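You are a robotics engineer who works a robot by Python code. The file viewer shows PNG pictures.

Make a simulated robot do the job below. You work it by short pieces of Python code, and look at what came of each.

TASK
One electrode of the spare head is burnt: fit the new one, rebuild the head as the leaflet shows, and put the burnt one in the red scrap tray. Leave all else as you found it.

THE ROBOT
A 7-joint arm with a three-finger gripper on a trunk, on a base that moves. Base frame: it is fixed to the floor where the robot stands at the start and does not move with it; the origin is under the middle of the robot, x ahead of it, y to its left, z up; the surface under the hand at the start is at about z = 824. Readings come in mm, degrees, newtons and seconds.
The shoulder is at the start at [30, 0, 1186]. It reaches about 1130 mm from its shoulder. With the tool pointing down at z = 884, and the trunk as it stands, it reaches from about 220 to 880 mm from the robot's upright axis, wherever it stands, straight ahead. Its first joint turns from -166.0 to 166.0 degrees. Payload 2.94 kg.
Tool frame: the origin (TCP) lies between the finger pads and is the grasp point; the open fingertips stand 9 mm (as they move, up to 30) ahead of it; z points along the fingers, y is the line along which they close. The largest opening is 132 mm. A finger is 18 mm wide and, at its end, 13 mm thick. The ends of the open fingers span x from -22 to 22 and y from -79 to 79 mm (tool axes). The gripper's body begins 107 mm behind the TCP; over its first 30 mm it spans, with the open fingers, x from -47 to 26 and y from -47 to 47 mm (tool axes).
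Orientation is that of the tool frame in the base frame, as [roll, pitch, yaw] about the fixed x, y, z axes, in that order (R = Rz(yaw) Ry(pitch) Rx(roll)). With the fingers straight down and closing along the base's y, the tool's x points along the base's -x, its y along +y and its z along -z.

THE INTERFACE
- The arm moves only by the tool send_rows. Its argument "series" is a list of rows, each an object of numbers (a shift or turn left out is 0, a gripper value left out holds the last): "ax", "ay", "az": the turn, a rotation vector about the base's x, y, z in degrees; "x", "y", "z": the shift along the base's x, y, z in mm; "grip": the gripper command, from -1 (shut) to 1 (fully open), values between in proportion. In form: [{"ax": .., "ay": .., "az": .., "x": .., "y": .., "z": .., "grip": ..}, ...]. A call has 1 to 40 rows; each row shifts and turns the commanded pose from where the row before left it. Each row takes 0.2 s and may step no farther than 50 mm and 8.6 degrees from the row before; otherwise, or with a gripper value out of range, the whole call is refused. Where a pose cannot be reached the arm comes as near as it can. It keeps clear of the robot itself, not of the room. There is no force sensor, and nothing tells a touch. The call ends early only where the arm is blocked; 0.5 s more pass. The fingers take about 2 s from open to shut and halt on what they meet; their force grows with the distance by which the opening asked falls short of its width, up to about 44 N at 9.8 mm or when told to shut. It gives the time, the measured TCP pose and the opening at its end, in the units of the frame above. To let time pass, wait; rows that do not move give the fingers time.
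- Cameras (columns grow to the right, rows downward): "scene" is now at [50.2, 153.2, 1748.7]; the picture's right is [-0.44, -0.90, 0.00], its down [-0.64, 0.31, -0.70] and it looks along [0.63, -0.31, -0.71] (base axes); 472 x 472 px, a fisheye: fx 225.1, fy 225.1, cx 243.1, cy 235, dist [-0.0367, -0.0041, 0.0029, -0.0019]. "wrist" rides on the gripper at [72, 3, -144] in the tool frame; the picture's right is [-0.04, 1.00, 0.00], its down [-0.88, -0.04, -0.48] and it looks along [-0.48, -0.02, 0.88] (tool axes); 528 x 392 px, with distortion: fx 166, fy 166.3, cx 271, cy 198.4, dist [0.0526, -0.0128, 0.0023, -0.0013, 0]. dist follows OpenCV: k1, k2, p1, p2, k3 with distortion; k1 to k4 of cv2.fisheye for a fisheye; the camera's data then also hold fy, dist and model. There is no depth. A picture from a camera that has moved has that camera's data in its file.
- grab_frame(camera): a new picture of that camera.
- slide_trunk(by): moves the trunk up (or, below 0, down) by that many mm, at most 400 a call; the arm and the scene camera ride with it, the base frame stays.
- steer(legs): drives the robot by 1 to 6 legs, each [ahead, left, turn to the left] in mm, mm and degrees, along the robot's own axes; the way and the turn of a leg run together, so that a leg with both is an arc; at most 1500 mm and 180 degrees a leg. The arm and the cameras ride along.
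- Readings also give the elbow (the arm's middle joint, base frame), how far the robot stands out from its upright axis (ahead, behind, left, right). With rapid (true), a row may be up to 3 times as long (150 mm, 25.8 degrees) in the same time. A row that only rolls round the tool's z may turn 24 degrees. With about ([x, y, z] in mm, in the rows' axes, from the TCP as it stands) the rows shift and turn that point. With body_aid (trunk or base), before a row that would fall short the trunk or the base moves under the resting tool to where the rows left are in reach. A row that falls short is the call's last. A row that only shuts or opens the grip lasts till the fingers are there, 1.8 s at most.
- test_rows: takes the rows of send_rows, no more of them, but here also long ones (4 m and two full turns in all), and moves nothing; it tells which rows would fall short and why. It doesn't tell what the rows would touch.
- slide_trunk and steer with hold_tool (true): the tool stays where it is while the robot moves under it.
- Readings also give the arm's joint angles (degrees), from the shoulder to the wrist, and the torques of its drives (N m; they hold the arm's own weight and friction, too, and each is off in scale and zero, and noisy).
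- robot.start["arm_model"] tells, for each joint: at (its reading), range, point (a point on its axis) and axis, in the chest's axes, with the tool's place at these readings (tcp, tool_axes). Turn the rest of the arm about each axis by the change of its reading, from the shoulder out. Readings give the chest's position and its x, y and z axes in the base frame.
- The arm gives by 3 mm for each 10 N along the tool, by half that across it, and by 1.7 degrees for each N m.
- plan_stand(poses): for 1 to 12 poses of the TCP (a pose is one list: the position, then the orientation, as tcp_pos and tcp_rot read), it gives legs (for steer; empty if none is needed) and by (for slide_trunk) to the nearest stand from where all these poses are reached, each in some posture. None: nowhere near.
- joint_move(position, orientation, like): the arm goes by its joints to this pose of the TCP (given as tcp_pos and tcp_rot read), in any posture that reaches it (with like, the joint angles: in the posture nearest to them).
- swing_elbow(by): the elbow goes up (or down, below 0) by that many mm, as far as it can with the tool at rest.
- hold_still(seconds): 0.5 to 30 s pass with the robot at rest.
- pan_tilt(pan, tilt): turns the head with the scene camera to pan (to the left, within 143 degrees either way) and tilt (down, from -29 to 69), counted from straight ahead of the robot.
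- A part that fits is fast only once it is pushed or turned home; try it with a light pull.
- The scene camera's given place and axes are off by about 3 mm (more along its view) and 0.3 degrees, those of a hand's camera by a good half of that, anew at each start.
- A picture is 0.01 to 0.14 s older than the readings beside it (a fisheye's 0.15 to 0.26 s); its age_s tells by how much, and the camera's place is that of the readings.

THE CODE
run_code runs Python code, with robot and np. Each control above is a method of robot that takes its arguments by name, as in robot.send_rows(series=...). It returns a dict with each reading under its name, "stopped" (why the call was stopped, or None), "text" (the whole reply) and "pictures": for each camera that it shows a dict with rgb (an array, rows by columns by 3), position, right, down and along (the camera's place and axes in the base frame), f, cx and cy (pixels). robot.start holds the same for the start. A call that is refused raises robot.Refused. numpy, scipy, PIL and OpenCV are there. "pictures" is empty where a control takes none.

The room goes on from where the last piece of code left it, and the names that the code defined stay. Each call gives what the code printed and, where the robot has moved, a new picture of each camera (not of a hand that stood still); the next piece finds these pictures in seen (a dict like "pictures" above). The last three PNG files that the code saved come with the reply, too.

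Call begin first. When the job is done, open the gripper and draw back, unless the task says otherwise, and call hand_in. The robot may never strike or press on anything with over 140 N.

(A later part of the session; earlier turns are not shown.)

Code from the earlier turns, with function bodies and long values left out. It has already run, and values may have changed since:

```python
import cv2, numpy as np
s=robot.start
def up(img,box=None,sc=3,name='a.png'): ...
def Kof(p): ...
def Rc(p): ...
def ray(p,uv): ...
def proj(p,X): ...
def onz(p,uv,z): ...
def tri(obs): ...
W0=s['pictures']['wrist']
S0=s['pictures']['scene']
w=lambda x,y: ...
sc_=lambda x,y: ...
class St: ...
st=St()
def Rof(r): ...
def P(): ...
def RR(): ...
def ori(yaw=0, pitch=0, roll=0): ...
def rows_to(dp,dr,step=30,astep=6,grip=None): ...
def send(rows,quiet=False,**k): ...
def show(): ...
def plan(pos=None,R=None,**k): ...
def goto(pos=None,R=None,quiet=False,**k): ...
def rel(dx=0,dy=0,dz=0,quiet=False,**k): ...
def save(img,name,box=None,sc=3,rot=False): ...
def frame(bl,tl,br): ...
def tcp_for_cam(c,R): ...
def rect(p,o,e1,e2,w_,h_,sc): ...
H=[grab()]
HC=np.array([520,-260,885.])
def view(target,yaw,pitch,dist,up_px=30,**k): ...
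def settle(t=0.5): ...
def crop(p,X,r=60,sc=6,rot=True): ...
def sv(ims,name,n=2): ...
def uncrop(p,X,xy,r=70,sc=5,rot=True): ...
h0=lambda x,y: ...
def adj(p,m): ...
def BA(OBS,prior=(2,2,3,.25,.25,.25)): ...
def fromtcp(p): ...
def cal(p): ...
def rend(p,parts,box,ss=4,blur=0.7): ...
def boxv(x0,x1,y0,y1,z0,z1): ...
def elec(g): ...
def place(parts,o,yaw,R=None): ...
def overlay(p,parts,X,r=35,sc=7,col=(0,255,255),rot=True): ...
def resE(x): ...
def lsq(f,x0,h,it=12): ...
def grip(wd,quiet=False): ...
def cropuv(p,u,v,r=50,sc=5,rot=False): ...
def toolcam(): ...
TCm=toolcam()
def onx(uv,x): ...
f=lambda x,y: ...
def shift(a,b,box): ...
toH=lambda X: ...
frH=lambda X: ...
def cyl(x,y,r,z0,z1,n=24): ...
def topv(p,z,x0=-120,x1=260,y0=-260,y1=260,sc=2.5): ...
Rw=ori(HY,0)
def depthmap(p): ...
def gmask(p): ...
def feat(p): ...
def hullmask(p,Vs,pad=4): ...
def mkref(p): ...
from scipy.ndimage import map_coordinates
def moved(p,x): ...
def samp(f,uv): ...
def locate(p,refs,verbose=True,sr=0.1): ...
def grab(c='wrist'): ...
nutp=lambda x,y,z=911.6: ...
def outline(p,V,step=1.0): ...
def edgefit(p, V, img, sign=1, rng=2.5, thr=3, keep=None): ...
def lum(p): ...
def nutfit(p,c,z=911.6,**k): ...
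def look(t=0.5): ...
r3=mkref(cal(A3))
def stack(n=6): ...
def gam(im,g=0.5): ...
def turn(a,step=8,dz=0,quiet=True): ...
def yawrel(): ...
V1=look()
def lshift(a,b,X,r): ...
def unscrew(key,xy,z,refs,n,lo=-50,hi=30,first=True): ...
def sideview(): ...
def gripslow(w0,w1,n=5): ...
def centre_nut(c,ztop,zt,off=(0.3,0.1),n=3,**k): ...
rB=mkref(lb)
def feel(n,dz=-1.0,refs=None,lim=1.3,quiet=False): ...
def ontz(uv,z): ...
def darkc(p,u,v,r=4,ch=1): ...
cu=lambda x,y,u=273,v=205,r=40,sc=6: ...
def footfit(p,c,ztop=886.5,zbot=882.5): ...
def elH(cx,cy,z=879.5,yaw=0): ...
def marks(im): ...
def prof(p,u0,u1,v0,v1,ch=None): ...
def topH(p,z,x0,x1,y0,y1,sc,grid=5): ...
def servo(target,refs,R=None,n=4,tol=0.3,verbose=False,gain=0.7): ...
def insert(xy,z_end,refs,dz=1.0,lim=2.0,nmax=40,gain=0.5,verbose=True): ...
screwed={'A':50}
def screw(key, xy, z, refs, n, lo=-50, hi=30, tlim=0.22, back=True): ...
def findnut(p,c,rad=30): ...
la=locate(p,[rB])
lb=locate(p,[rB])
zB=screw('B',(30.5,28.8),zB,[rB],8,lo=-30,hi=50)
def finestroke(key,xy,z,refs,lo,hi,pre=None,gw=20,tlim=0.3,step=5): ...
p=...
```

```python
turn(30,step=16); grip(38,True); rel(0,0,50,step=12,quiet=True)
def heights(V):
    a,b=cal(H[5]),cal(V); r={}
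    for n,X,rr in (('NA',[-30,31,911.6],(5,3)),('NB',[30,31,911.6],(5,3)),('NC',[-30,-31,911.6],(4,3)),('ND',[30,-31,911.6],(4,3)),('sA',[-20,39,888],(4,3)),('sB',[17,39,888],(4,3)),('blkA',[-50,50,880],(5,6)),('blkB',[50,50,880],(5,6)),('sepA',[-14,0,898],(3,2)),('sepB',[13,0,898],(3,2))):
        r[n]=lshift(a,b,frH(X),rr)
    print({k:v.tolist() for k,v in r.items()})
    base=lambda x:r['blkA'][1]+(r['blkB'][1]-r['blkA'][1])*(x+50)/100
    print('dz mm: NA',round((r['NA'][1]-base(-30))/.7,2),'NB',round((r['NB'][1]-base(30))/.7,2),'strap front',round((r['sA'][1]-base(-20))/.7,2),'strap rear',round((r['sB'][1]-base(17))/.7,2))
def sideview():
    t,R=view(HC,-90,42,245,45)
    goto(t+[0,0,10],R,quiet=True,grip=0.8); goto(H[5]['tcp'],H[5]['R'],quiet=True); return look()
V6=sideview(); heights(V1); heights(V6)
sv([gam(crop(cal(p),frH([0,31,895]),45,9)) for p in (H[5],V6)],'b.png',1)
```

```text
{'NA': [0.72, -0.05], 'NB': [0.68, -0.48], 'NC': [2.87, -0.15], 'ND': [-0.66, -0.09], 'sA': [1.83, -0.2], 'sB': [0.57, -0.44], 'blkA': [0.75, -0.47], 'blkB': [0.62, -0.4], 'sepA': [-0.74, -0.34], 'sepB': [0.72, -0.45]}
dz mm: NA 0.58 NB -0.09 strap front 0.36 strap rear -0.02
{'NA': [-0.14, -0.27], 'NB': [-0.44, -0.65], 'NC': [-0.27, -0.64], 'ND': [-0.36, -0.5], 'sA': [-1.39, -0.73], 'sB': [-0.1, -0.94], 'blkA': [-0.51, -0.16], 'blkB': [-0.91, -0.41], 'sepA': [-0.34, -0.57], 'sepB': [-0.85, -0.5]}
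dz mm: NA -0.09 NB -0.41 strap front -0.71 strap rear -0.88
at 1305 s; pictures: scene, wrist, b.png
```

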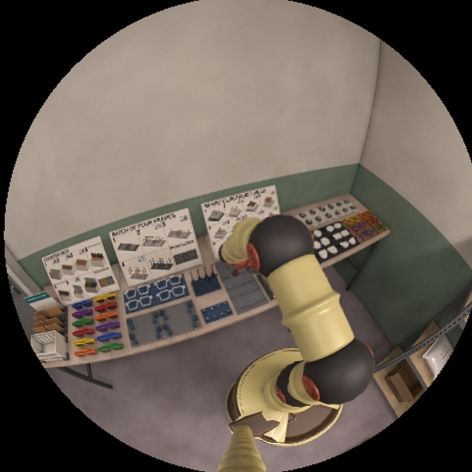

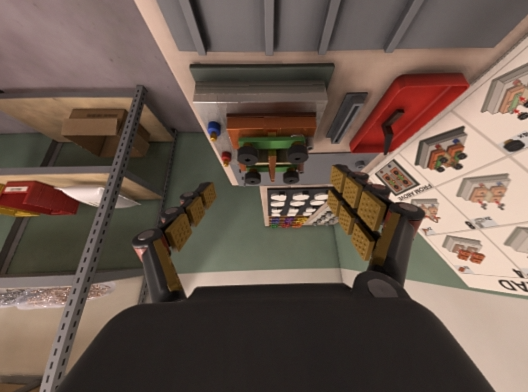

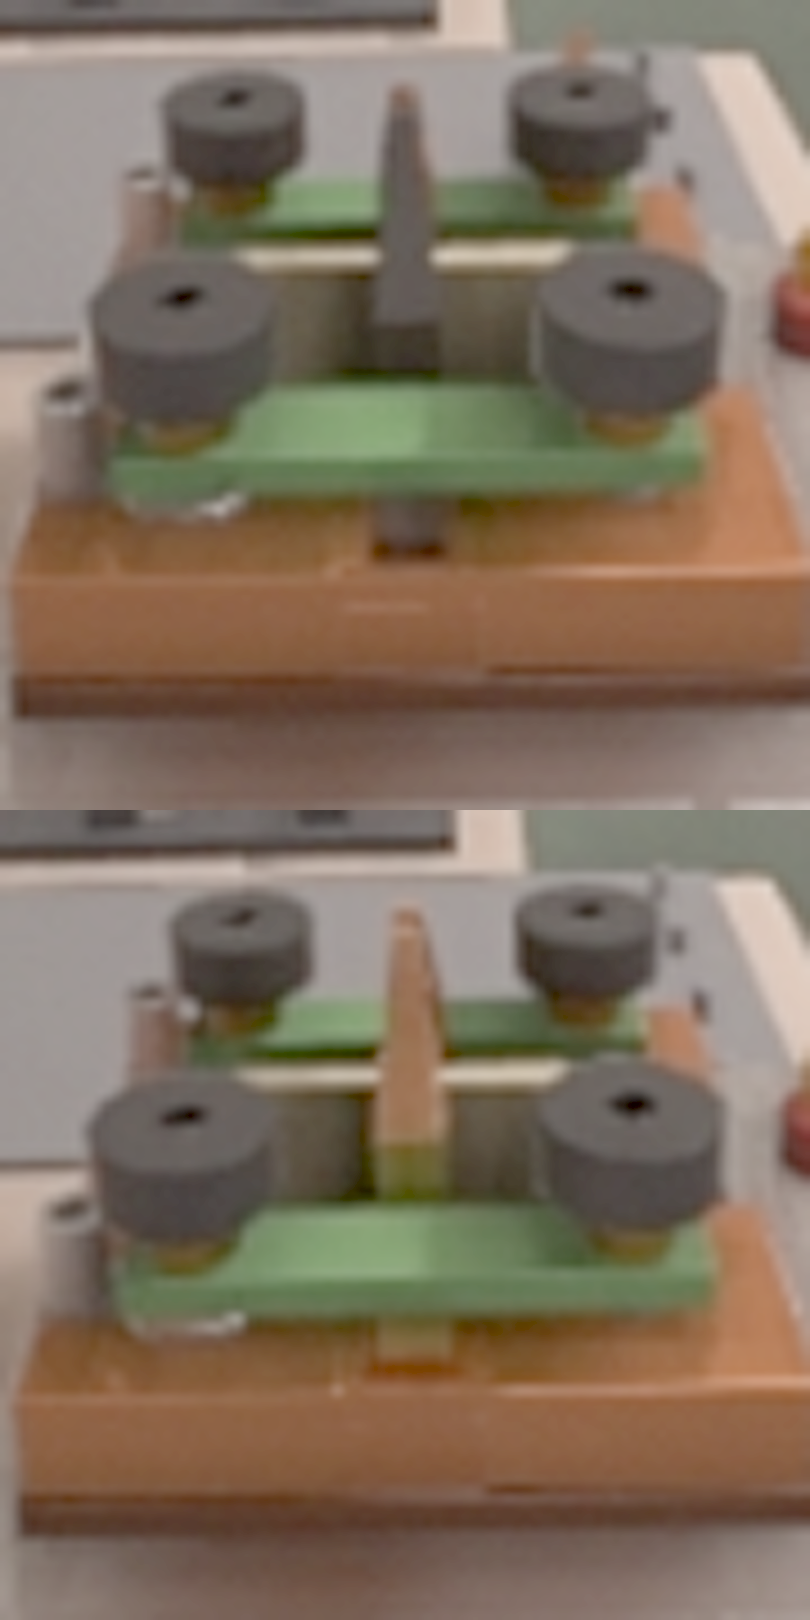

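```python
goto(frH([-30,31,985]),Rw,quiet=True); grip(38,True); goto(frH([-29.5,30,950]),Rw,step=10,quiet=True)
servo([-29.5,28.8,948],[r3],Rw); grip(33,True); servo([-29.5,28.8,929.6],[r3],Rw,verbose=True)
for k in range(4):
    tight,p=finestroke('A',(-29.5,28.8),929.5,[r3],-50,30,tlim=0.26)
    if tight: print('tight'); break
    rel(0,0,0.3,quiet=True); grip(33,True)
```

```text
servo [-0.15, -0.19, -18.24] [0.09, -0.0, 0.32] 0.83
servo [-0.0, -0.41, -0.2] [0.04, -0.15, -0.18] 0.89
servo [0.05, -0.4, -0.23] [0.04, -0.15, -0.18] 0.89
servo [-0.05, 0.4, 0.31] [-0.17, 0.07, 0.09] 0.88
1330.0 t7 [0.0, 0.07, 0.05, 0.03, -0.02, -0.04, 0.02, 0.05, 0.01, 0.11, 0.08, 0.04, 0.11, -0.03, 0.05, 0.09]
   lag [0.3, 0.3, 0.3, 0.1, 0.3, 0.3, 0.4, 0.3, 0.2, 0.2, 0.1, 0.2, 0.4, 0.3, 0.3, 0.2] w [24.6, 24.6, 24.6, 24.6, 24.6, 24.6]
   rest [-0.2, -22.68, -19.23, -10.33, -0.18, -0.41, -0.03] yaw -50.0
1410.0 t7 [0.04, 0.07, 0.09, 0.01, 0.08, -0.05, 0.12, 0.13, 0.1, 0.08, 0.05, 0.04, 0.12, 0.09, 0.06, 0.12]
   lag [0.3, 0.4, 0.4, 0.3, 0.2, 0.2, 0.4, 0.3, 0.4, 0.4, 0.2, 0.3, 0.5, 0.4, 0.4, 0.5] w [24.5, 24.5, 24.5, 24.5, 24.5, 24.5]
   rest [-2.53, -22.68, -19.75, -10.86, 0.22, -0.57, 0.1] yaw -49.9
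1490.0 t7 [0.15, -0.12, 0.19, 0.12, -0.08, 0.11, 0.19, 0.19, 0.22, 0.22, 0.2, 0.23, 0.05, 0.22, 0.16, 0.33]
   lag [0.6, 0.5, 0.3, 0.3, 0.5, 0.3, 0.6, 0.4, 0.2, 0.5, 0.6, 0.4, 0.5, 0.4, 0.5, 0.7] w [24.1, 24.1, 24.1, 24.1, 24.1, 24.1]
   rest [1.13, -22.91, -19.94, -11.41, -0.45, -1.04, 0.19] yaw -50.2
1570.0 t7 [0.17, 0.05, 0.14, 0.08, 0.07, -0.01, 0.12, 0.19, 0.1, 0.27, 0.2, 0.19, 0.18, 0.03, 0.15, 0.15]
   lag [0.6, 0.7, 0.5, 0.3, 0.7, 0.7, 0.6, 0.6, 0.8, 0.7, 1.0, 0.5, 0.6, 0.5, 0.5, 0.5] w [24.5, 24.5, 24.2, 24.2, 24.5, 24.5]
   rest [-0.74, -23.21, -20.23, -11.82, -0.04, -1.25, 0.11] yaw -49.9
at 1391 s; pictures: scene, wrist
```

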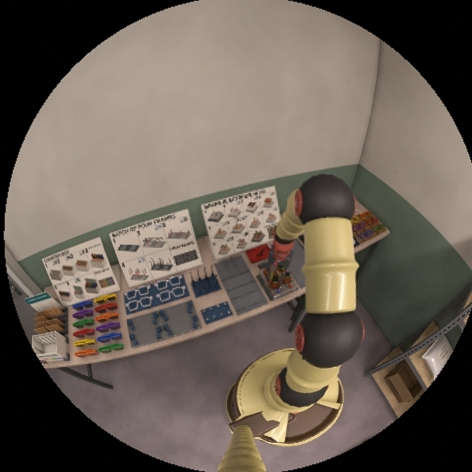

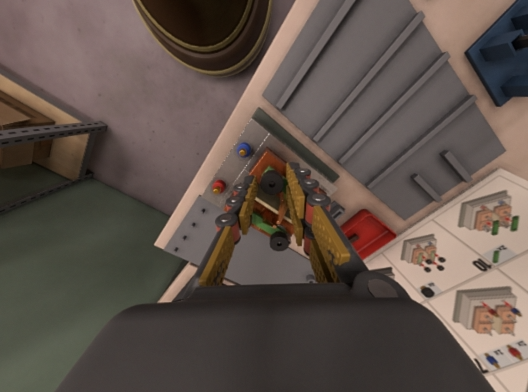

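```python
def snug(key,xy,z,refs,start,gw=16,n=14,tlim=0.42):
    turn(start-yawrel(),step=16)
    l=locate(look(),refs,False); e=frH([xy[0],xy[1],z])-l['tcp']
    if np.abs(e).max()>0.6: rel(*(e*0.5),quiet=True)
    grip(gw,True); y0=yawrel(); log=[]; hit=0; ps=[grab()]
    for j in range(n):
        turn(-2,step=1); t7=st.r['joint torques'][6]; log.append((t7,round(yawrel()-y0+2*(j+1),1),st.r['grip_width']))
        hit=hit+1 if abs(t7)>tlim else 0
        if hit>=2: break
    print('t7',[a[0] for a in log]); print('   lag',[float(a[1]) for a in log],'w',[a[2] for a in log])
    ps.append(look()); print('   rest',st.r['joint torques'],'yaw',round(yawrel(),1))
    return ps
ps=snug('A',(-29.5,28.8),929.5,[r3],12)
sv([gam(cropuv(q,273,185,20,14,True),.5) for q in ps],'a.png',2)
```

```text
t7 [0.09, 0.2, 0.1, 0.13, 0.24, 0.24, 0.13, 0.09, 0.2, 0.24, 0.16, 0.16, 0.2, 0.21]
   lag [0.7, 0.7, 0.6, 0.4, 0.4, 0.8, 0.8, 0.8, 0.8, 0.8, 0.8, 0.8, 0.9, 0.8] w [24.0, 24.0, 24.4, 24.4, 24.4, 24.4, 24.4, 24.4, 24.4, 24.4, 24.4, 24.4, 24.4, 23.9]
   rest [-2.07, -22.26, -19.08, -10.07, 0.48, -0.24, 0.16] yaw -15.5
at 1404 s; pictures: scene, wrist, a.png
```

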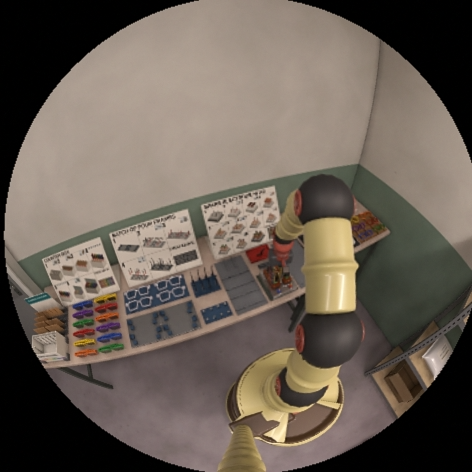

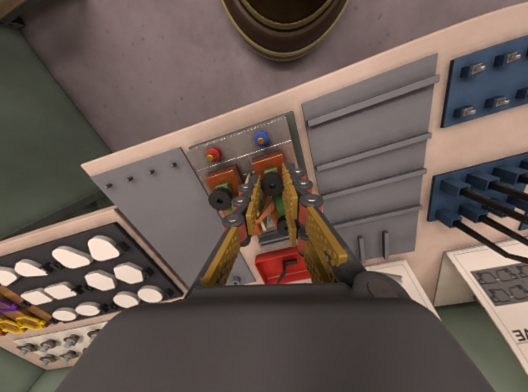

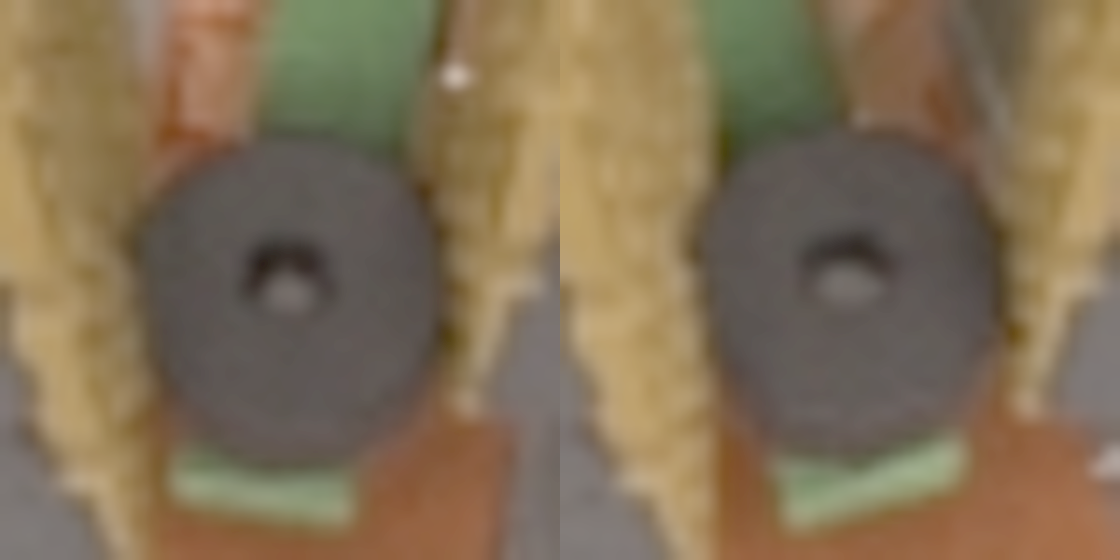

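```python
screwed['A']+=28
la=locate(look(),[r3]); rel(0,0,3,step=1.5,quiet=True); lb=locate(look(),[r3]); show(); rel(0,0,-3,quiet=True)
grip(33,True); turn(-yawrel()); grip(38,True); rel(0,0,50,step=12,quiet=True)
V7=sideview(); heights(V7)
rel(0.7,0.5,0.6,quiet=True); V8=look(); heights(V8)
rel(-1.5,-1,0.5,quiet=True); V9=look(); heights(V9)
sv([gam(crop(cal(p),frH([0,31,895]),45,9)) for p in (H[5],V7)],'b.png',1)
```

```text
loc [-30.26, 28.29, 929.74] rot [-0.16, -0.01, -15.51] corr [-0.4, -1.87, -0.06, -0.07, -0.02, 0.19] n 9977 fit 0.78
loc [-30.23, 28.3, 929.76] rot [-0.15, -0.02, -15.56] corr [-0.37, -1.86, -0.04, -0.06, -0.03, 0.14] n 9977 fit 0.79
t 1405.6 pos [489.1, -230.8, 929.8] rot [-179.9, 0.0, 162.3] w 23.9 q [26.7, 14.5, 34.3, 98.9, -0.1, 31.8, -9.0] tq [-2.36, -26.4, -21.87, -11.27, 0.28, -0.04, 0.08]
{'NA': [0.99, 0.25], 'NB': [0.86, 0.23], 'NC': [0.55, 0.13], 'ND': [0.7, 0.29], 'sA': [1.85, -0.21], 'sB': [0.58, -0.03], 'blkA': [0.54, 0.34], 'blkB': [0.71, 0.27], 'sepA': [2.55, 0.31], 'sepB': [0.9, 0.2]}
dz mm: NA -0.11 NB -0.08 strap front -0.76 strap rear -0.46
{'NA': [0.0, 0.2], 'NB': [-0.29, 0.14], 'NC': [-0.21, 0.01], 'ND': [-0.08, 0.24], 'sA': [5.44, -0.26], 'sB': [-0.66, -0.13], 'blkA': [-0.37, 0.28], 'blkB': [-0.39, 0.1], 'sepA': [1.68, 0.22], 'sepB': [-0.23, 0.1]}
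dz mm: NA -0.06 NB 0.01 strap front -0.69 strap rear -0.41
{'NA': [0.71, 0.16], 'NB': [0.47, 0.21], 'NC': [0.42, 0.11], 'ND': [0.45, 0.15], 'sA': [1.24, -0.23], 'sB': [0.4, 0.07], 'blkA': [0.28, 0.26], 'blkB': [0.37, 0.11], 'sepA': [-0.66, 0.2], 'sepB': [0.06, 0.21]}
dz mm: NA -0.1 NB 0.1 strap front -0.64 strap rear -0.13
at 1419 s; pictures: scene, wrist, b.png
```

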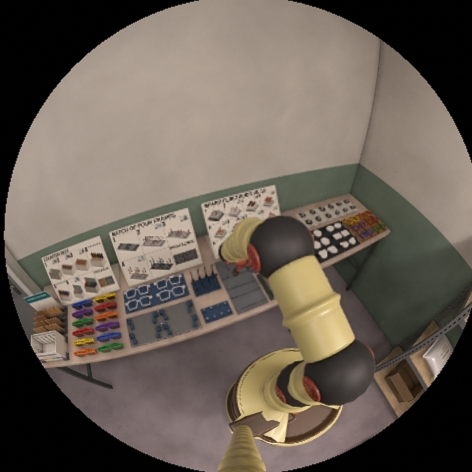

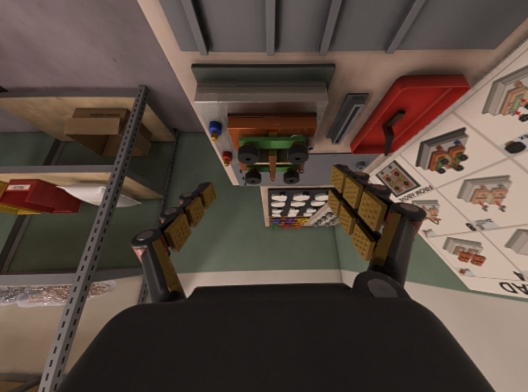

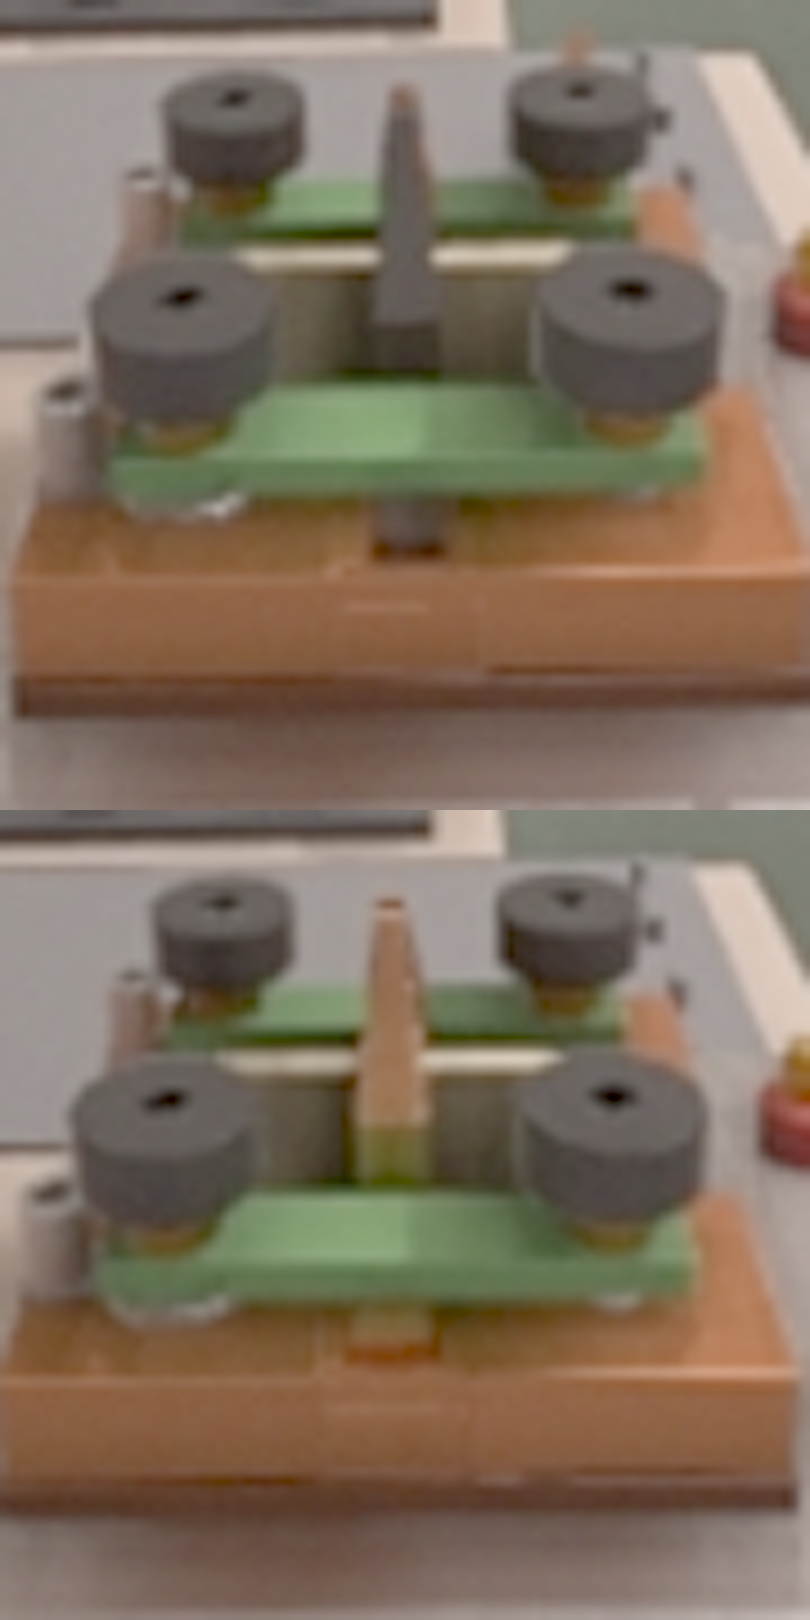

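```python
def phase(p,c,ref):
    l=locate(p,ref,False); X,gr,q=nutfit(l,frH([*c,0])); th=np.radians(np.arange(0,360,2.)); rs=np.arange(10.5,15.5,.05)
    pts=X+np.stack([np.cos(th)[:,None]*rs,np.sin(th)[:,None]*rs,0*th[:,None]*rs],2); uv=proj(l,pts.reshape(-1,3))
    v=map_coordinates(lum(p),[uv[:,1],uv[:,0]],order=3).reshape(len(th),-1); lo=v[:,:8].mean(1,keepdims=True); hi=v[:,-8:].mean(1,keepdims=True)
    r=15.5-np.clip((v-lo)/(hi-lo),-.2,1.2).sum(1)*.05; ok=(hi-lo)[:,0]>25
    out={}
    for N in (10,12,14,16):
        A=np.c_[np.ones(len(th)),np.cos(th),np.sin(th),np.cos(2*th),np.sin(2*th),np.cos(N*th),np.sin(N*th)][ok]; x=np.linalg.lstsq(A,r[ok],rcond=None)[0]
        out[N]=(round(float(np.hypot(*x[-2:])),3),round(float(np.degrees(np.arctan2(x[-1],x[-2]))/N%(360/N)),1))
    return out
def topA():
    goto(frH([42,29,985]),Rw,quiet=True); grip(38,True); goto(frH([42,29,955]),Rw,step=12,quiet=True); ps=[look()]
    rel(1.5,1,0,quiet=True); ps.append(look())
    for p in ps: print(phase(p,(-29.3,29),[rB]))
    rel(0,0,20,quiet=True); return ps[0]
goto(frH([0,31,990]),Rw,quiet=True); TA0=topA()
def toA():
    goto(frH([-29.5,30,975]),Rw,quiet=True); goto(frH([-29.5,30,950]),Rw,step=10,quiet=True); servo([-29.5,28.8,948],[r3],Rw,n=2); grip(33,True); servo([-29.5,28.8,929.6],[r3],Rw,n=3)
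toA(); ps=snug('A',(-29.5,28.8),929.5,[r3],7,n=7); grip(33,True); turn(-yawrel()); grip(38,True); rel(0,0,50,step=12,quiet=True)
TA1=topA()
sv([gam(crop(locate(q,[rB],False),frH([-29.3,29,911]),22,14),.6) for q in (TA0,TA1)],'a.png',2)
```

```text
{10: (0.065, 0.9), 12: (0.13, 17.1), 14: (0.022, 20.4), 16: (0.024, 0.7)}
{10: (0.04, 33.8), 12: (0.138, 15.3), 14: (0.031, 21.9), 16: (0.039, 1.5)}
t7 [0.17, 0.28, 0.22, 0.12, 0.12, 0.19, 0.23]
   lag [0.5, 0.3, 1.0, 0.8, 0.6, 0.5, 0.8] w [23.9, 23.9, 23.9, 23.9, 23.9, 24.4, 24.4]
   rest [-0.3, -23.07, -19.28, -10.17, -0.09, -0.45, 0.13] yaw -6.7
{10: (0.061, 31.3), 12: (0.099, 12.4), 14: (0.039, 22.2), 16: (0.025, 5.6)}
{10: (0.055, 33.8), 12: (0.092, 12.3), 14: (0.036, 21.3), 16: (0.034, 4.4)}
at 1456 s; pictures: scene, wrist, a.png
```

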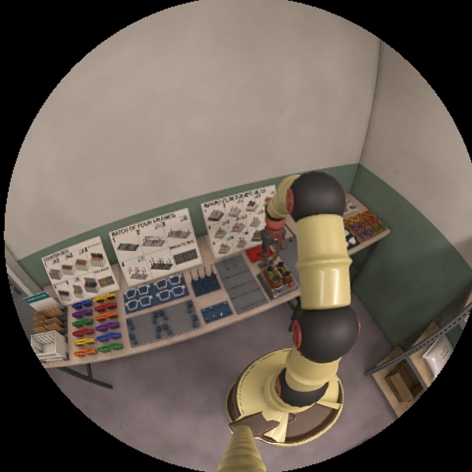

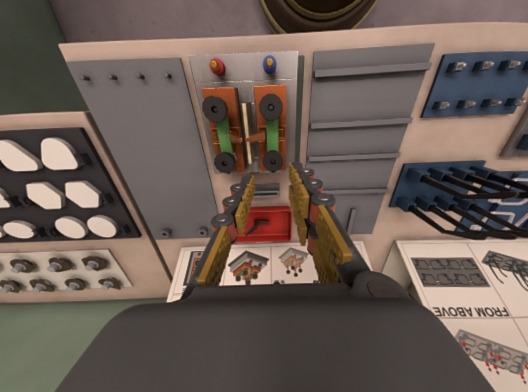

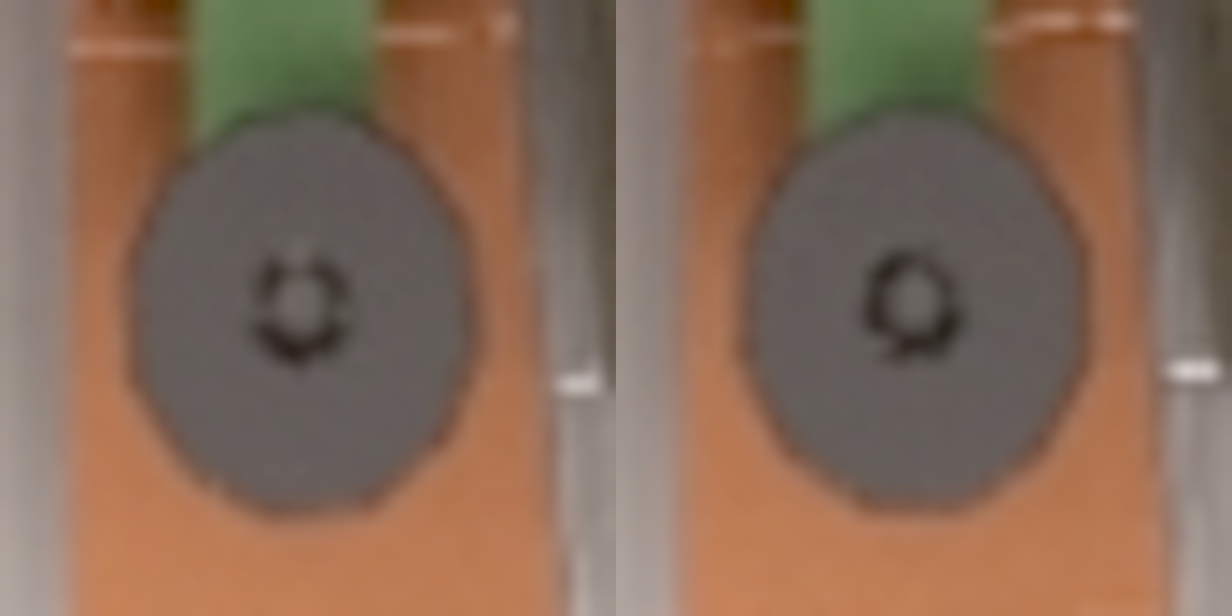

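```python
def phase_grip(p):
    # 12-fold phase of the nut's outline in the tool frame, front and back arcs only
    c=ontz(darkc(p,272.2,185.5,r=6,ch=2),17.8); c[0]+=0.6
    th=np.radians(np.r_[np.arange(-48,49,2.),np.arange(132,229,2.)]); rs=np.arange(10,16,.05); zz=np.where(np.cos(th)>0,29.8,17.8)
    pts=np.stack([c[0]+np.cos(th)[:,None]*rs,c[1]+np.sin(th)[:,None]*rs,zz[:,None]+0*rs],2); uv=proj(TCm,pts.reshape(-1,3))
    im=p['rgb'].astype(float); v=map_coordinates(im.max(2),[uv[:,1],uv[:,0]],order=3).reshape(len(th),-1); lo=v[:,:8].mean(1,keepdims=True); hi=v[:,-8:].mean(1,keepdims=True)
    r=16-np.clip((v-lo)/(hi-lo),-.2,1.2).sum(1)*.05; ok=(hi-lo)[:,0]>14; f=np.cos(th)>0
    A=np.c_[f,~f,f*np.sin(th),~f*np.sin(th),f*np.sin(th)**2,~f*np.sin(th)**2,np.cos(12*th),np.sin(12*th)][ok]; x=np.linalg.lstsq(A,r[ok],rcond=None)[0]
    return round(float(np.hypot(*x[-2:])),2),round(float(np.degrees(np.arctan2(x[-1],x[-2]))/12%30),1)
def trackstroke(lo,hi,gw=16,tlim=0.45):
    turn(hi-yawrel(),step=16); grip(gw,True); hit=0; ps=[]
    for j in range(int((hi-lo)/5)+1):
        if j: turn(-5,step=2.5)
        t7=st.r['joint torques'][6]; p=look(); ps.append(p); print(round(yawrel(),1),'t7',t7,st.r['joint torques'][6],'w',st.r['grip_width'],'phase',phase_grip(p))
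        hit=hit+1 if t7>tlim else 0
        if hit>=2: break
    return ps
toA(); ps=trackstroke(-45,30)
sv([gam(cropuv(q,273,185,18,8,True),.5) for q in ps[:15]],'a.png',5)
```

```text
30.0 t7 0.11 -0.05 w 24.2 phase (0.2, 28.1)
25.1 t7 0.24 0.09 w 24.2 phase (0.07, 11.3)
20.0 t7 0.21 0.03 w 24.2 phase (0.2, 3.4)
15.1 t7 0.2 0.18 w 24.2 phase (0.12, 4.3)
10.2 t7 0.11 0.14 w 23.9 phase (0.19, 26.1)
5.1 t7 0.21 0.16 w 23.9 phase (0.16, 26.2)
0.1 t7 0.29 0.16 w 23.9 phase (0.11, 27.7)
-5.0 t7 0.24 0.12 w 23.9 phase (0.4, 22.5)
-10.0 t7 0.14 0.25 w 23.9 phase (0.18, 20.3)
-14.9 t7 0.2 0.24 w 23.9 phase (0.09, 17.0)
-19.9 t7 0.37 0.23 w 23.9 phase (0.22, 17.0)
-25.1 t7 0.36 0.17 w 23.9 phase (0.07, 29.9)
-29.8 t7 0.26 0.18 w 23.9 phase (0.35, 29.7)
-34.8 t7 0.38 0.25 w 23.9 phase (0.24, 22.5)
-39.9 t7 0.29 0.24 w 23.9 phase (0.21, 26.3)
-44.8 t7 0.32 0.25 w 23.9 phase (0.4, 25.6)
at 1486 s; pictures: scene, wrist, a.png
```

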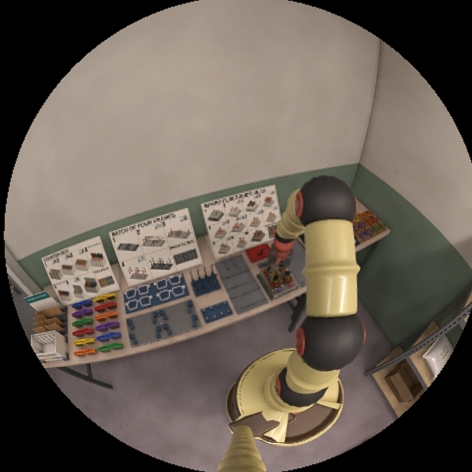

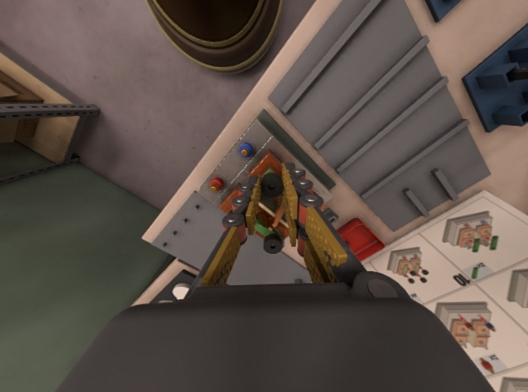

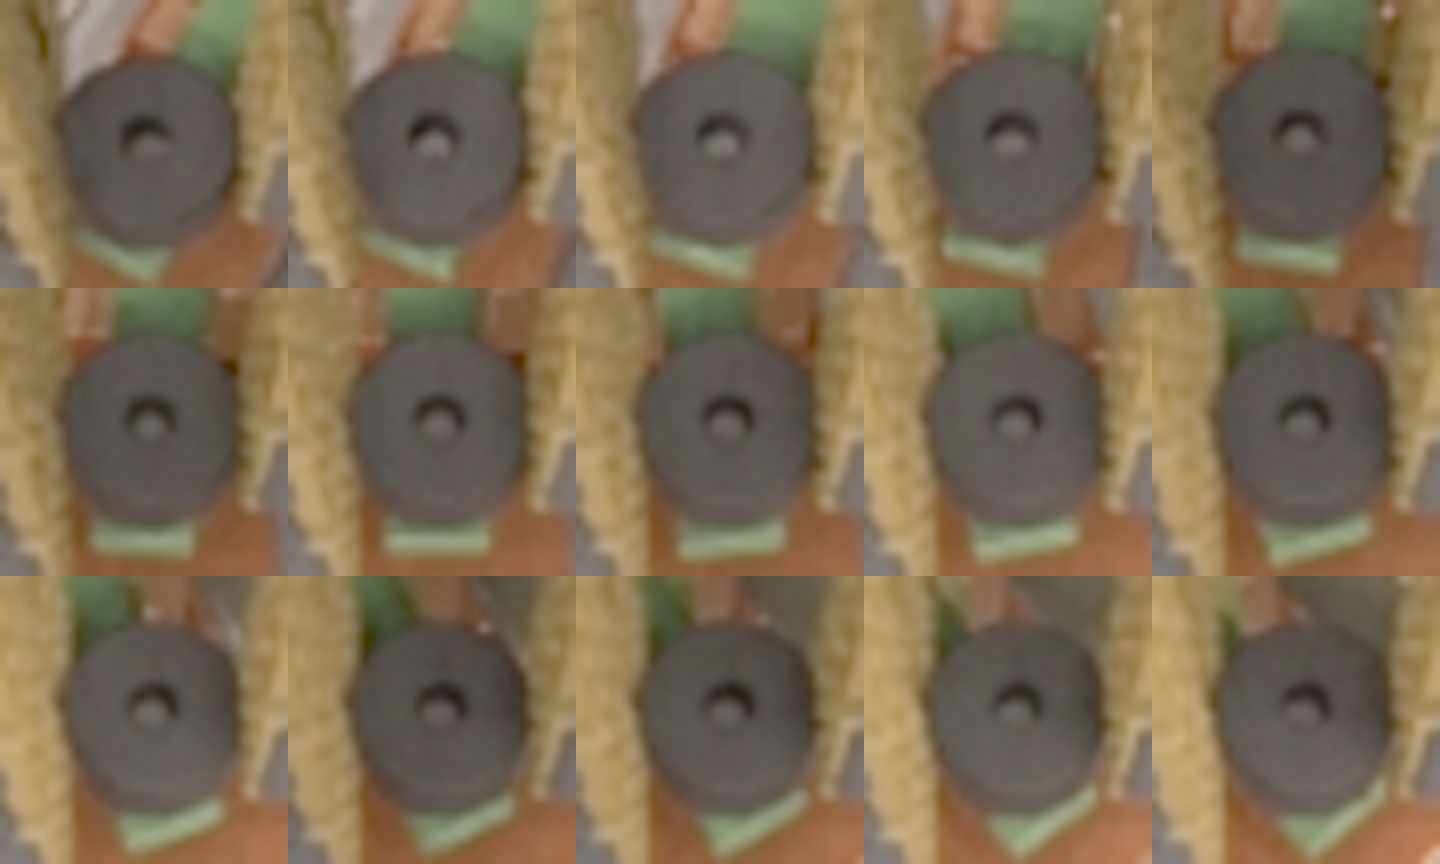

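```python
grip(33,True); turn(-yawrel()); grip(38,True); rel(0,0,45,step=12,quiet=True)
goto(frH([30.5,29.5,975]),Rw,quiet=True); goto(frH([30.5,29.5,950]),Rw,step=10,quiet=True); servo([30.5,28.8,948],[rB],Rw,n=2); grip(33,True); servo([30.5,28.8,929.5],[rB],Rw,n=3)
turn(50,step=16); grip(16,True); log=[]; hit=0
for j in range(15):
    turn(-5,step=2.5); t7=st.r['joint torques'][6]; log.append(t7); hit=hit+1 if t7>0.3 else 0
    if hit>=3: break
print(log, yawrel())
la=locate(look(),[rB]); show(); rel(0,0,3,step=1.5,quiet=True); lb=locate(look(),[rB]); show(); rel(0,0,-3,quiet=True)
grip(33,True); turn(-yawrel()); grip(38,True); rel(0,0,55,step=12,quiet=True)
V10=sideview(); heights(V10)
rel(0.7,0.5,0.6,quiet=True); heights(look())
sv([gam(crop(cal(p),frH([0,31,895]),45,9)) for p in (H[5],V10)],'b.png',1)
```

```text
[0.23, 0.24, 0.22, 0.22, 0.22, 0.24, 0.03, 0.27, 0.3, 0.33, 0.36, 0.31] -9.199941564696708
loc [29.08, 29.53, 929.62] rot [-0.04, 0.5, -9.62] corr [-0.95, -2.2, -0.08, -0.0, -0.01, -0.02] n 18610 fit 0.78
t 1511.8 pos [549.0, -231.3, 929.7] rot [-179.9, -0.5, 168.4] w 24.0 q [24.1, 19.7, 33.4, 89.0, -0.2, 38.2, -12.3] tq [-2.15, -25.04, -20.71, -11.8, 0.48, -0.94, 0.26]
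loc [29.2, 29.5, 929.56] rot [-0.05, 0.56, -9.76] corr [-0.83, -2.24, -0.14, -0.02, -0.05, 0.04] n 18606 fit 0.78
t 1512.8 pos [549.0, -231.3, 929.7] rot [-179.9, -0.6, 168.2] w 24.0 q [24.1, 19.4, 33.5, 89.2, -0.2, 38.0, -12.2] tq [-2.03, -28.33, -23.11, -12.59, 0.38, -0.32, 0.1]
{'NA': [0.67, 0.61], 'NB': [0.73, 0.59], 'NC': [0.48, 0.45], 'ND': [0.68, 0.6], 'sA': [-0.24, 0.13], 'sB': [0.64, 0.58], 'blkA': [0.43, 0.71], 'blkB': [0.72, 0.83], 'sepA': [1.9, 0.57], 'sepB': [2.2, 0.42]}
dz mm: NA -0.18 NB -0.31 strap front -0.88 strap rear -0.3
{'NA': [-0.13, 0.09], 'NB': [-0.13, 0.22], 'NC': [-0.17, 0.1], 'ND': [0.08, 0.27], 'sA': [0.29, -0.13], 'sB': [-0.33, 0.29], 'blkA': [-0.38, 0.35], 'blkB': [-0.27, 0.39], 'sepA': [0.99, 0.29], 'sepB': [1.01, 0.08]}
dz mm: NA -0.38 NB -0.23 strap front -0.7 strap rear -0.12
at 1525 s; pictures: scene, wrist, b.png
```

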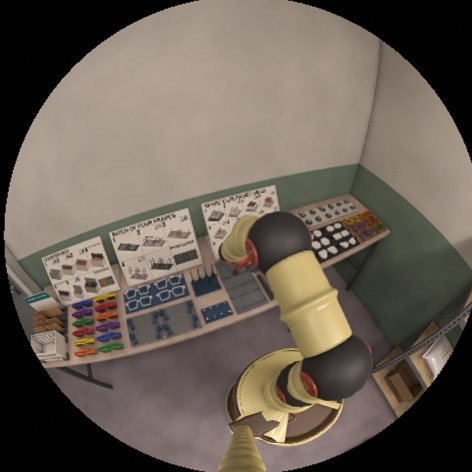

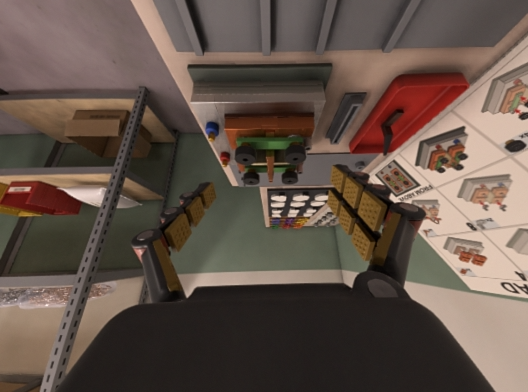

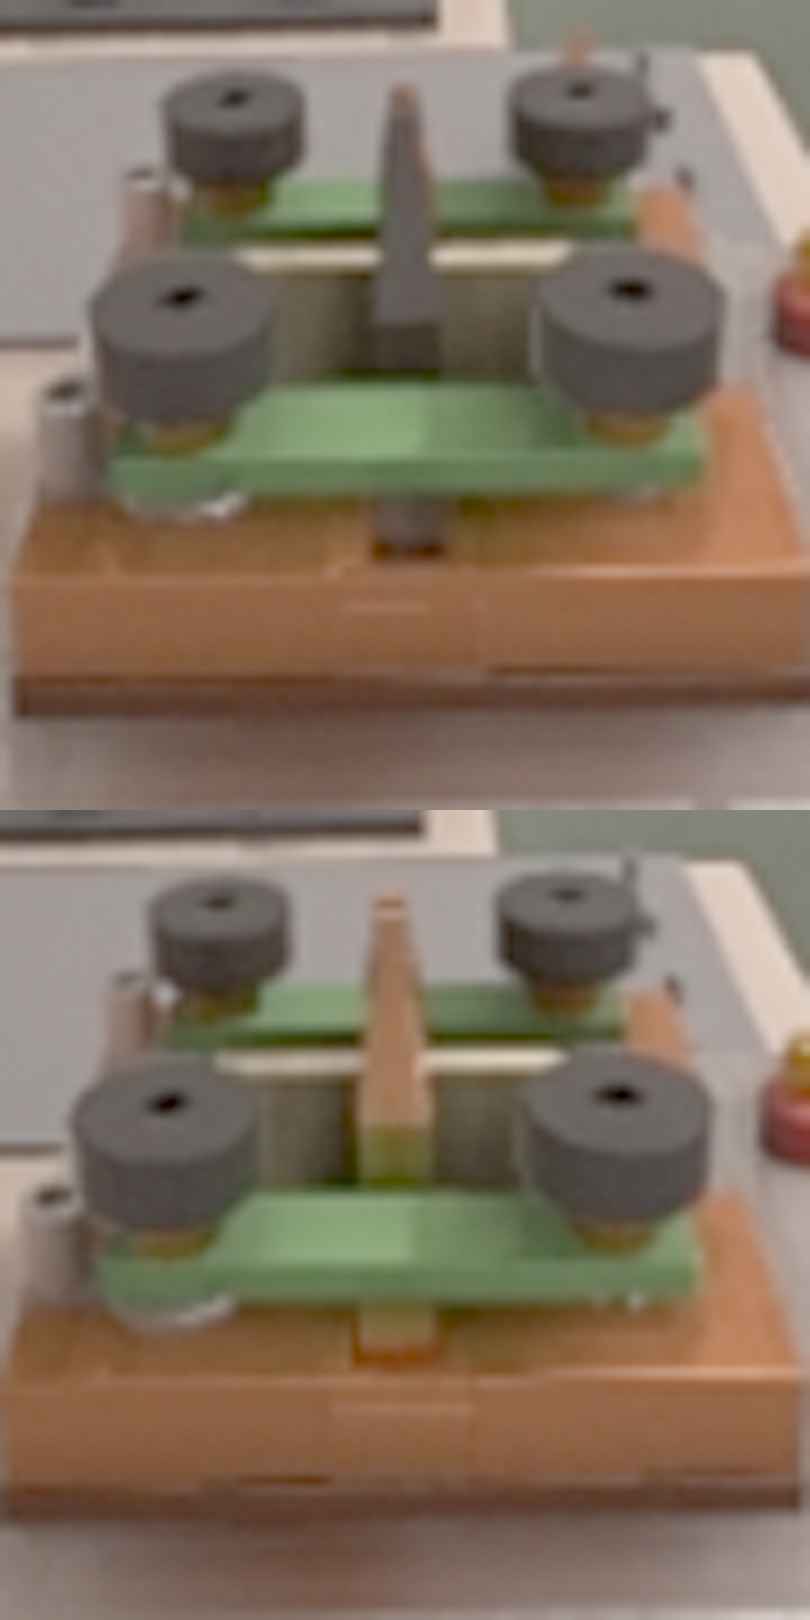

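```python
goto(frH([-10,10,995]),ori(0,10),quiet=True,grip=1); goto(H[2]['tcp']+[0,0,6],H[2]['R'],quiet=True); FF=look()
goto(frH([20,0,1000]),ori(0,10),quiet=True); goto(H[0]['tcp'],H[0]['R'],quiet=True); FT=look()
sv([gam(crop(cal(p),frH([0,0,890]),75,4.6),.7) for p in (H[0],FT,H[2],FF)],'a.png',2)
goto(s['tcp_pos'],Rof(s)); FE=look(1); FS=grab('scene')
sv([cv2.resize(q['rgb'][20:290],None,fx=2.4,fy=2.4,interpolation=cv2.INTER_CUBIC) for q in (W0,FE)],'b.png',1)
sv([cv2.resize(q['rgb'][170:380,10:400],None,fx=3,fy=3,interpolation=cv2.INTER_CUBIC) for q in (S0,FS)],'c.png',1)
```

```text
t 1536.7 pos [538.5, -231.8, 1066.3] rot [179.9, -0.2, 179.8] w 131.6 q [24.6, 22.6, 1.6, 106.7, 0.1, 49.2, -24.5] tq [-0.86, -22.53, -17.19, -12.25, -0.16, 0.02, 0.02]
at 1538 s; pictures: scene, wrist, a.png, b.png, c.png
```

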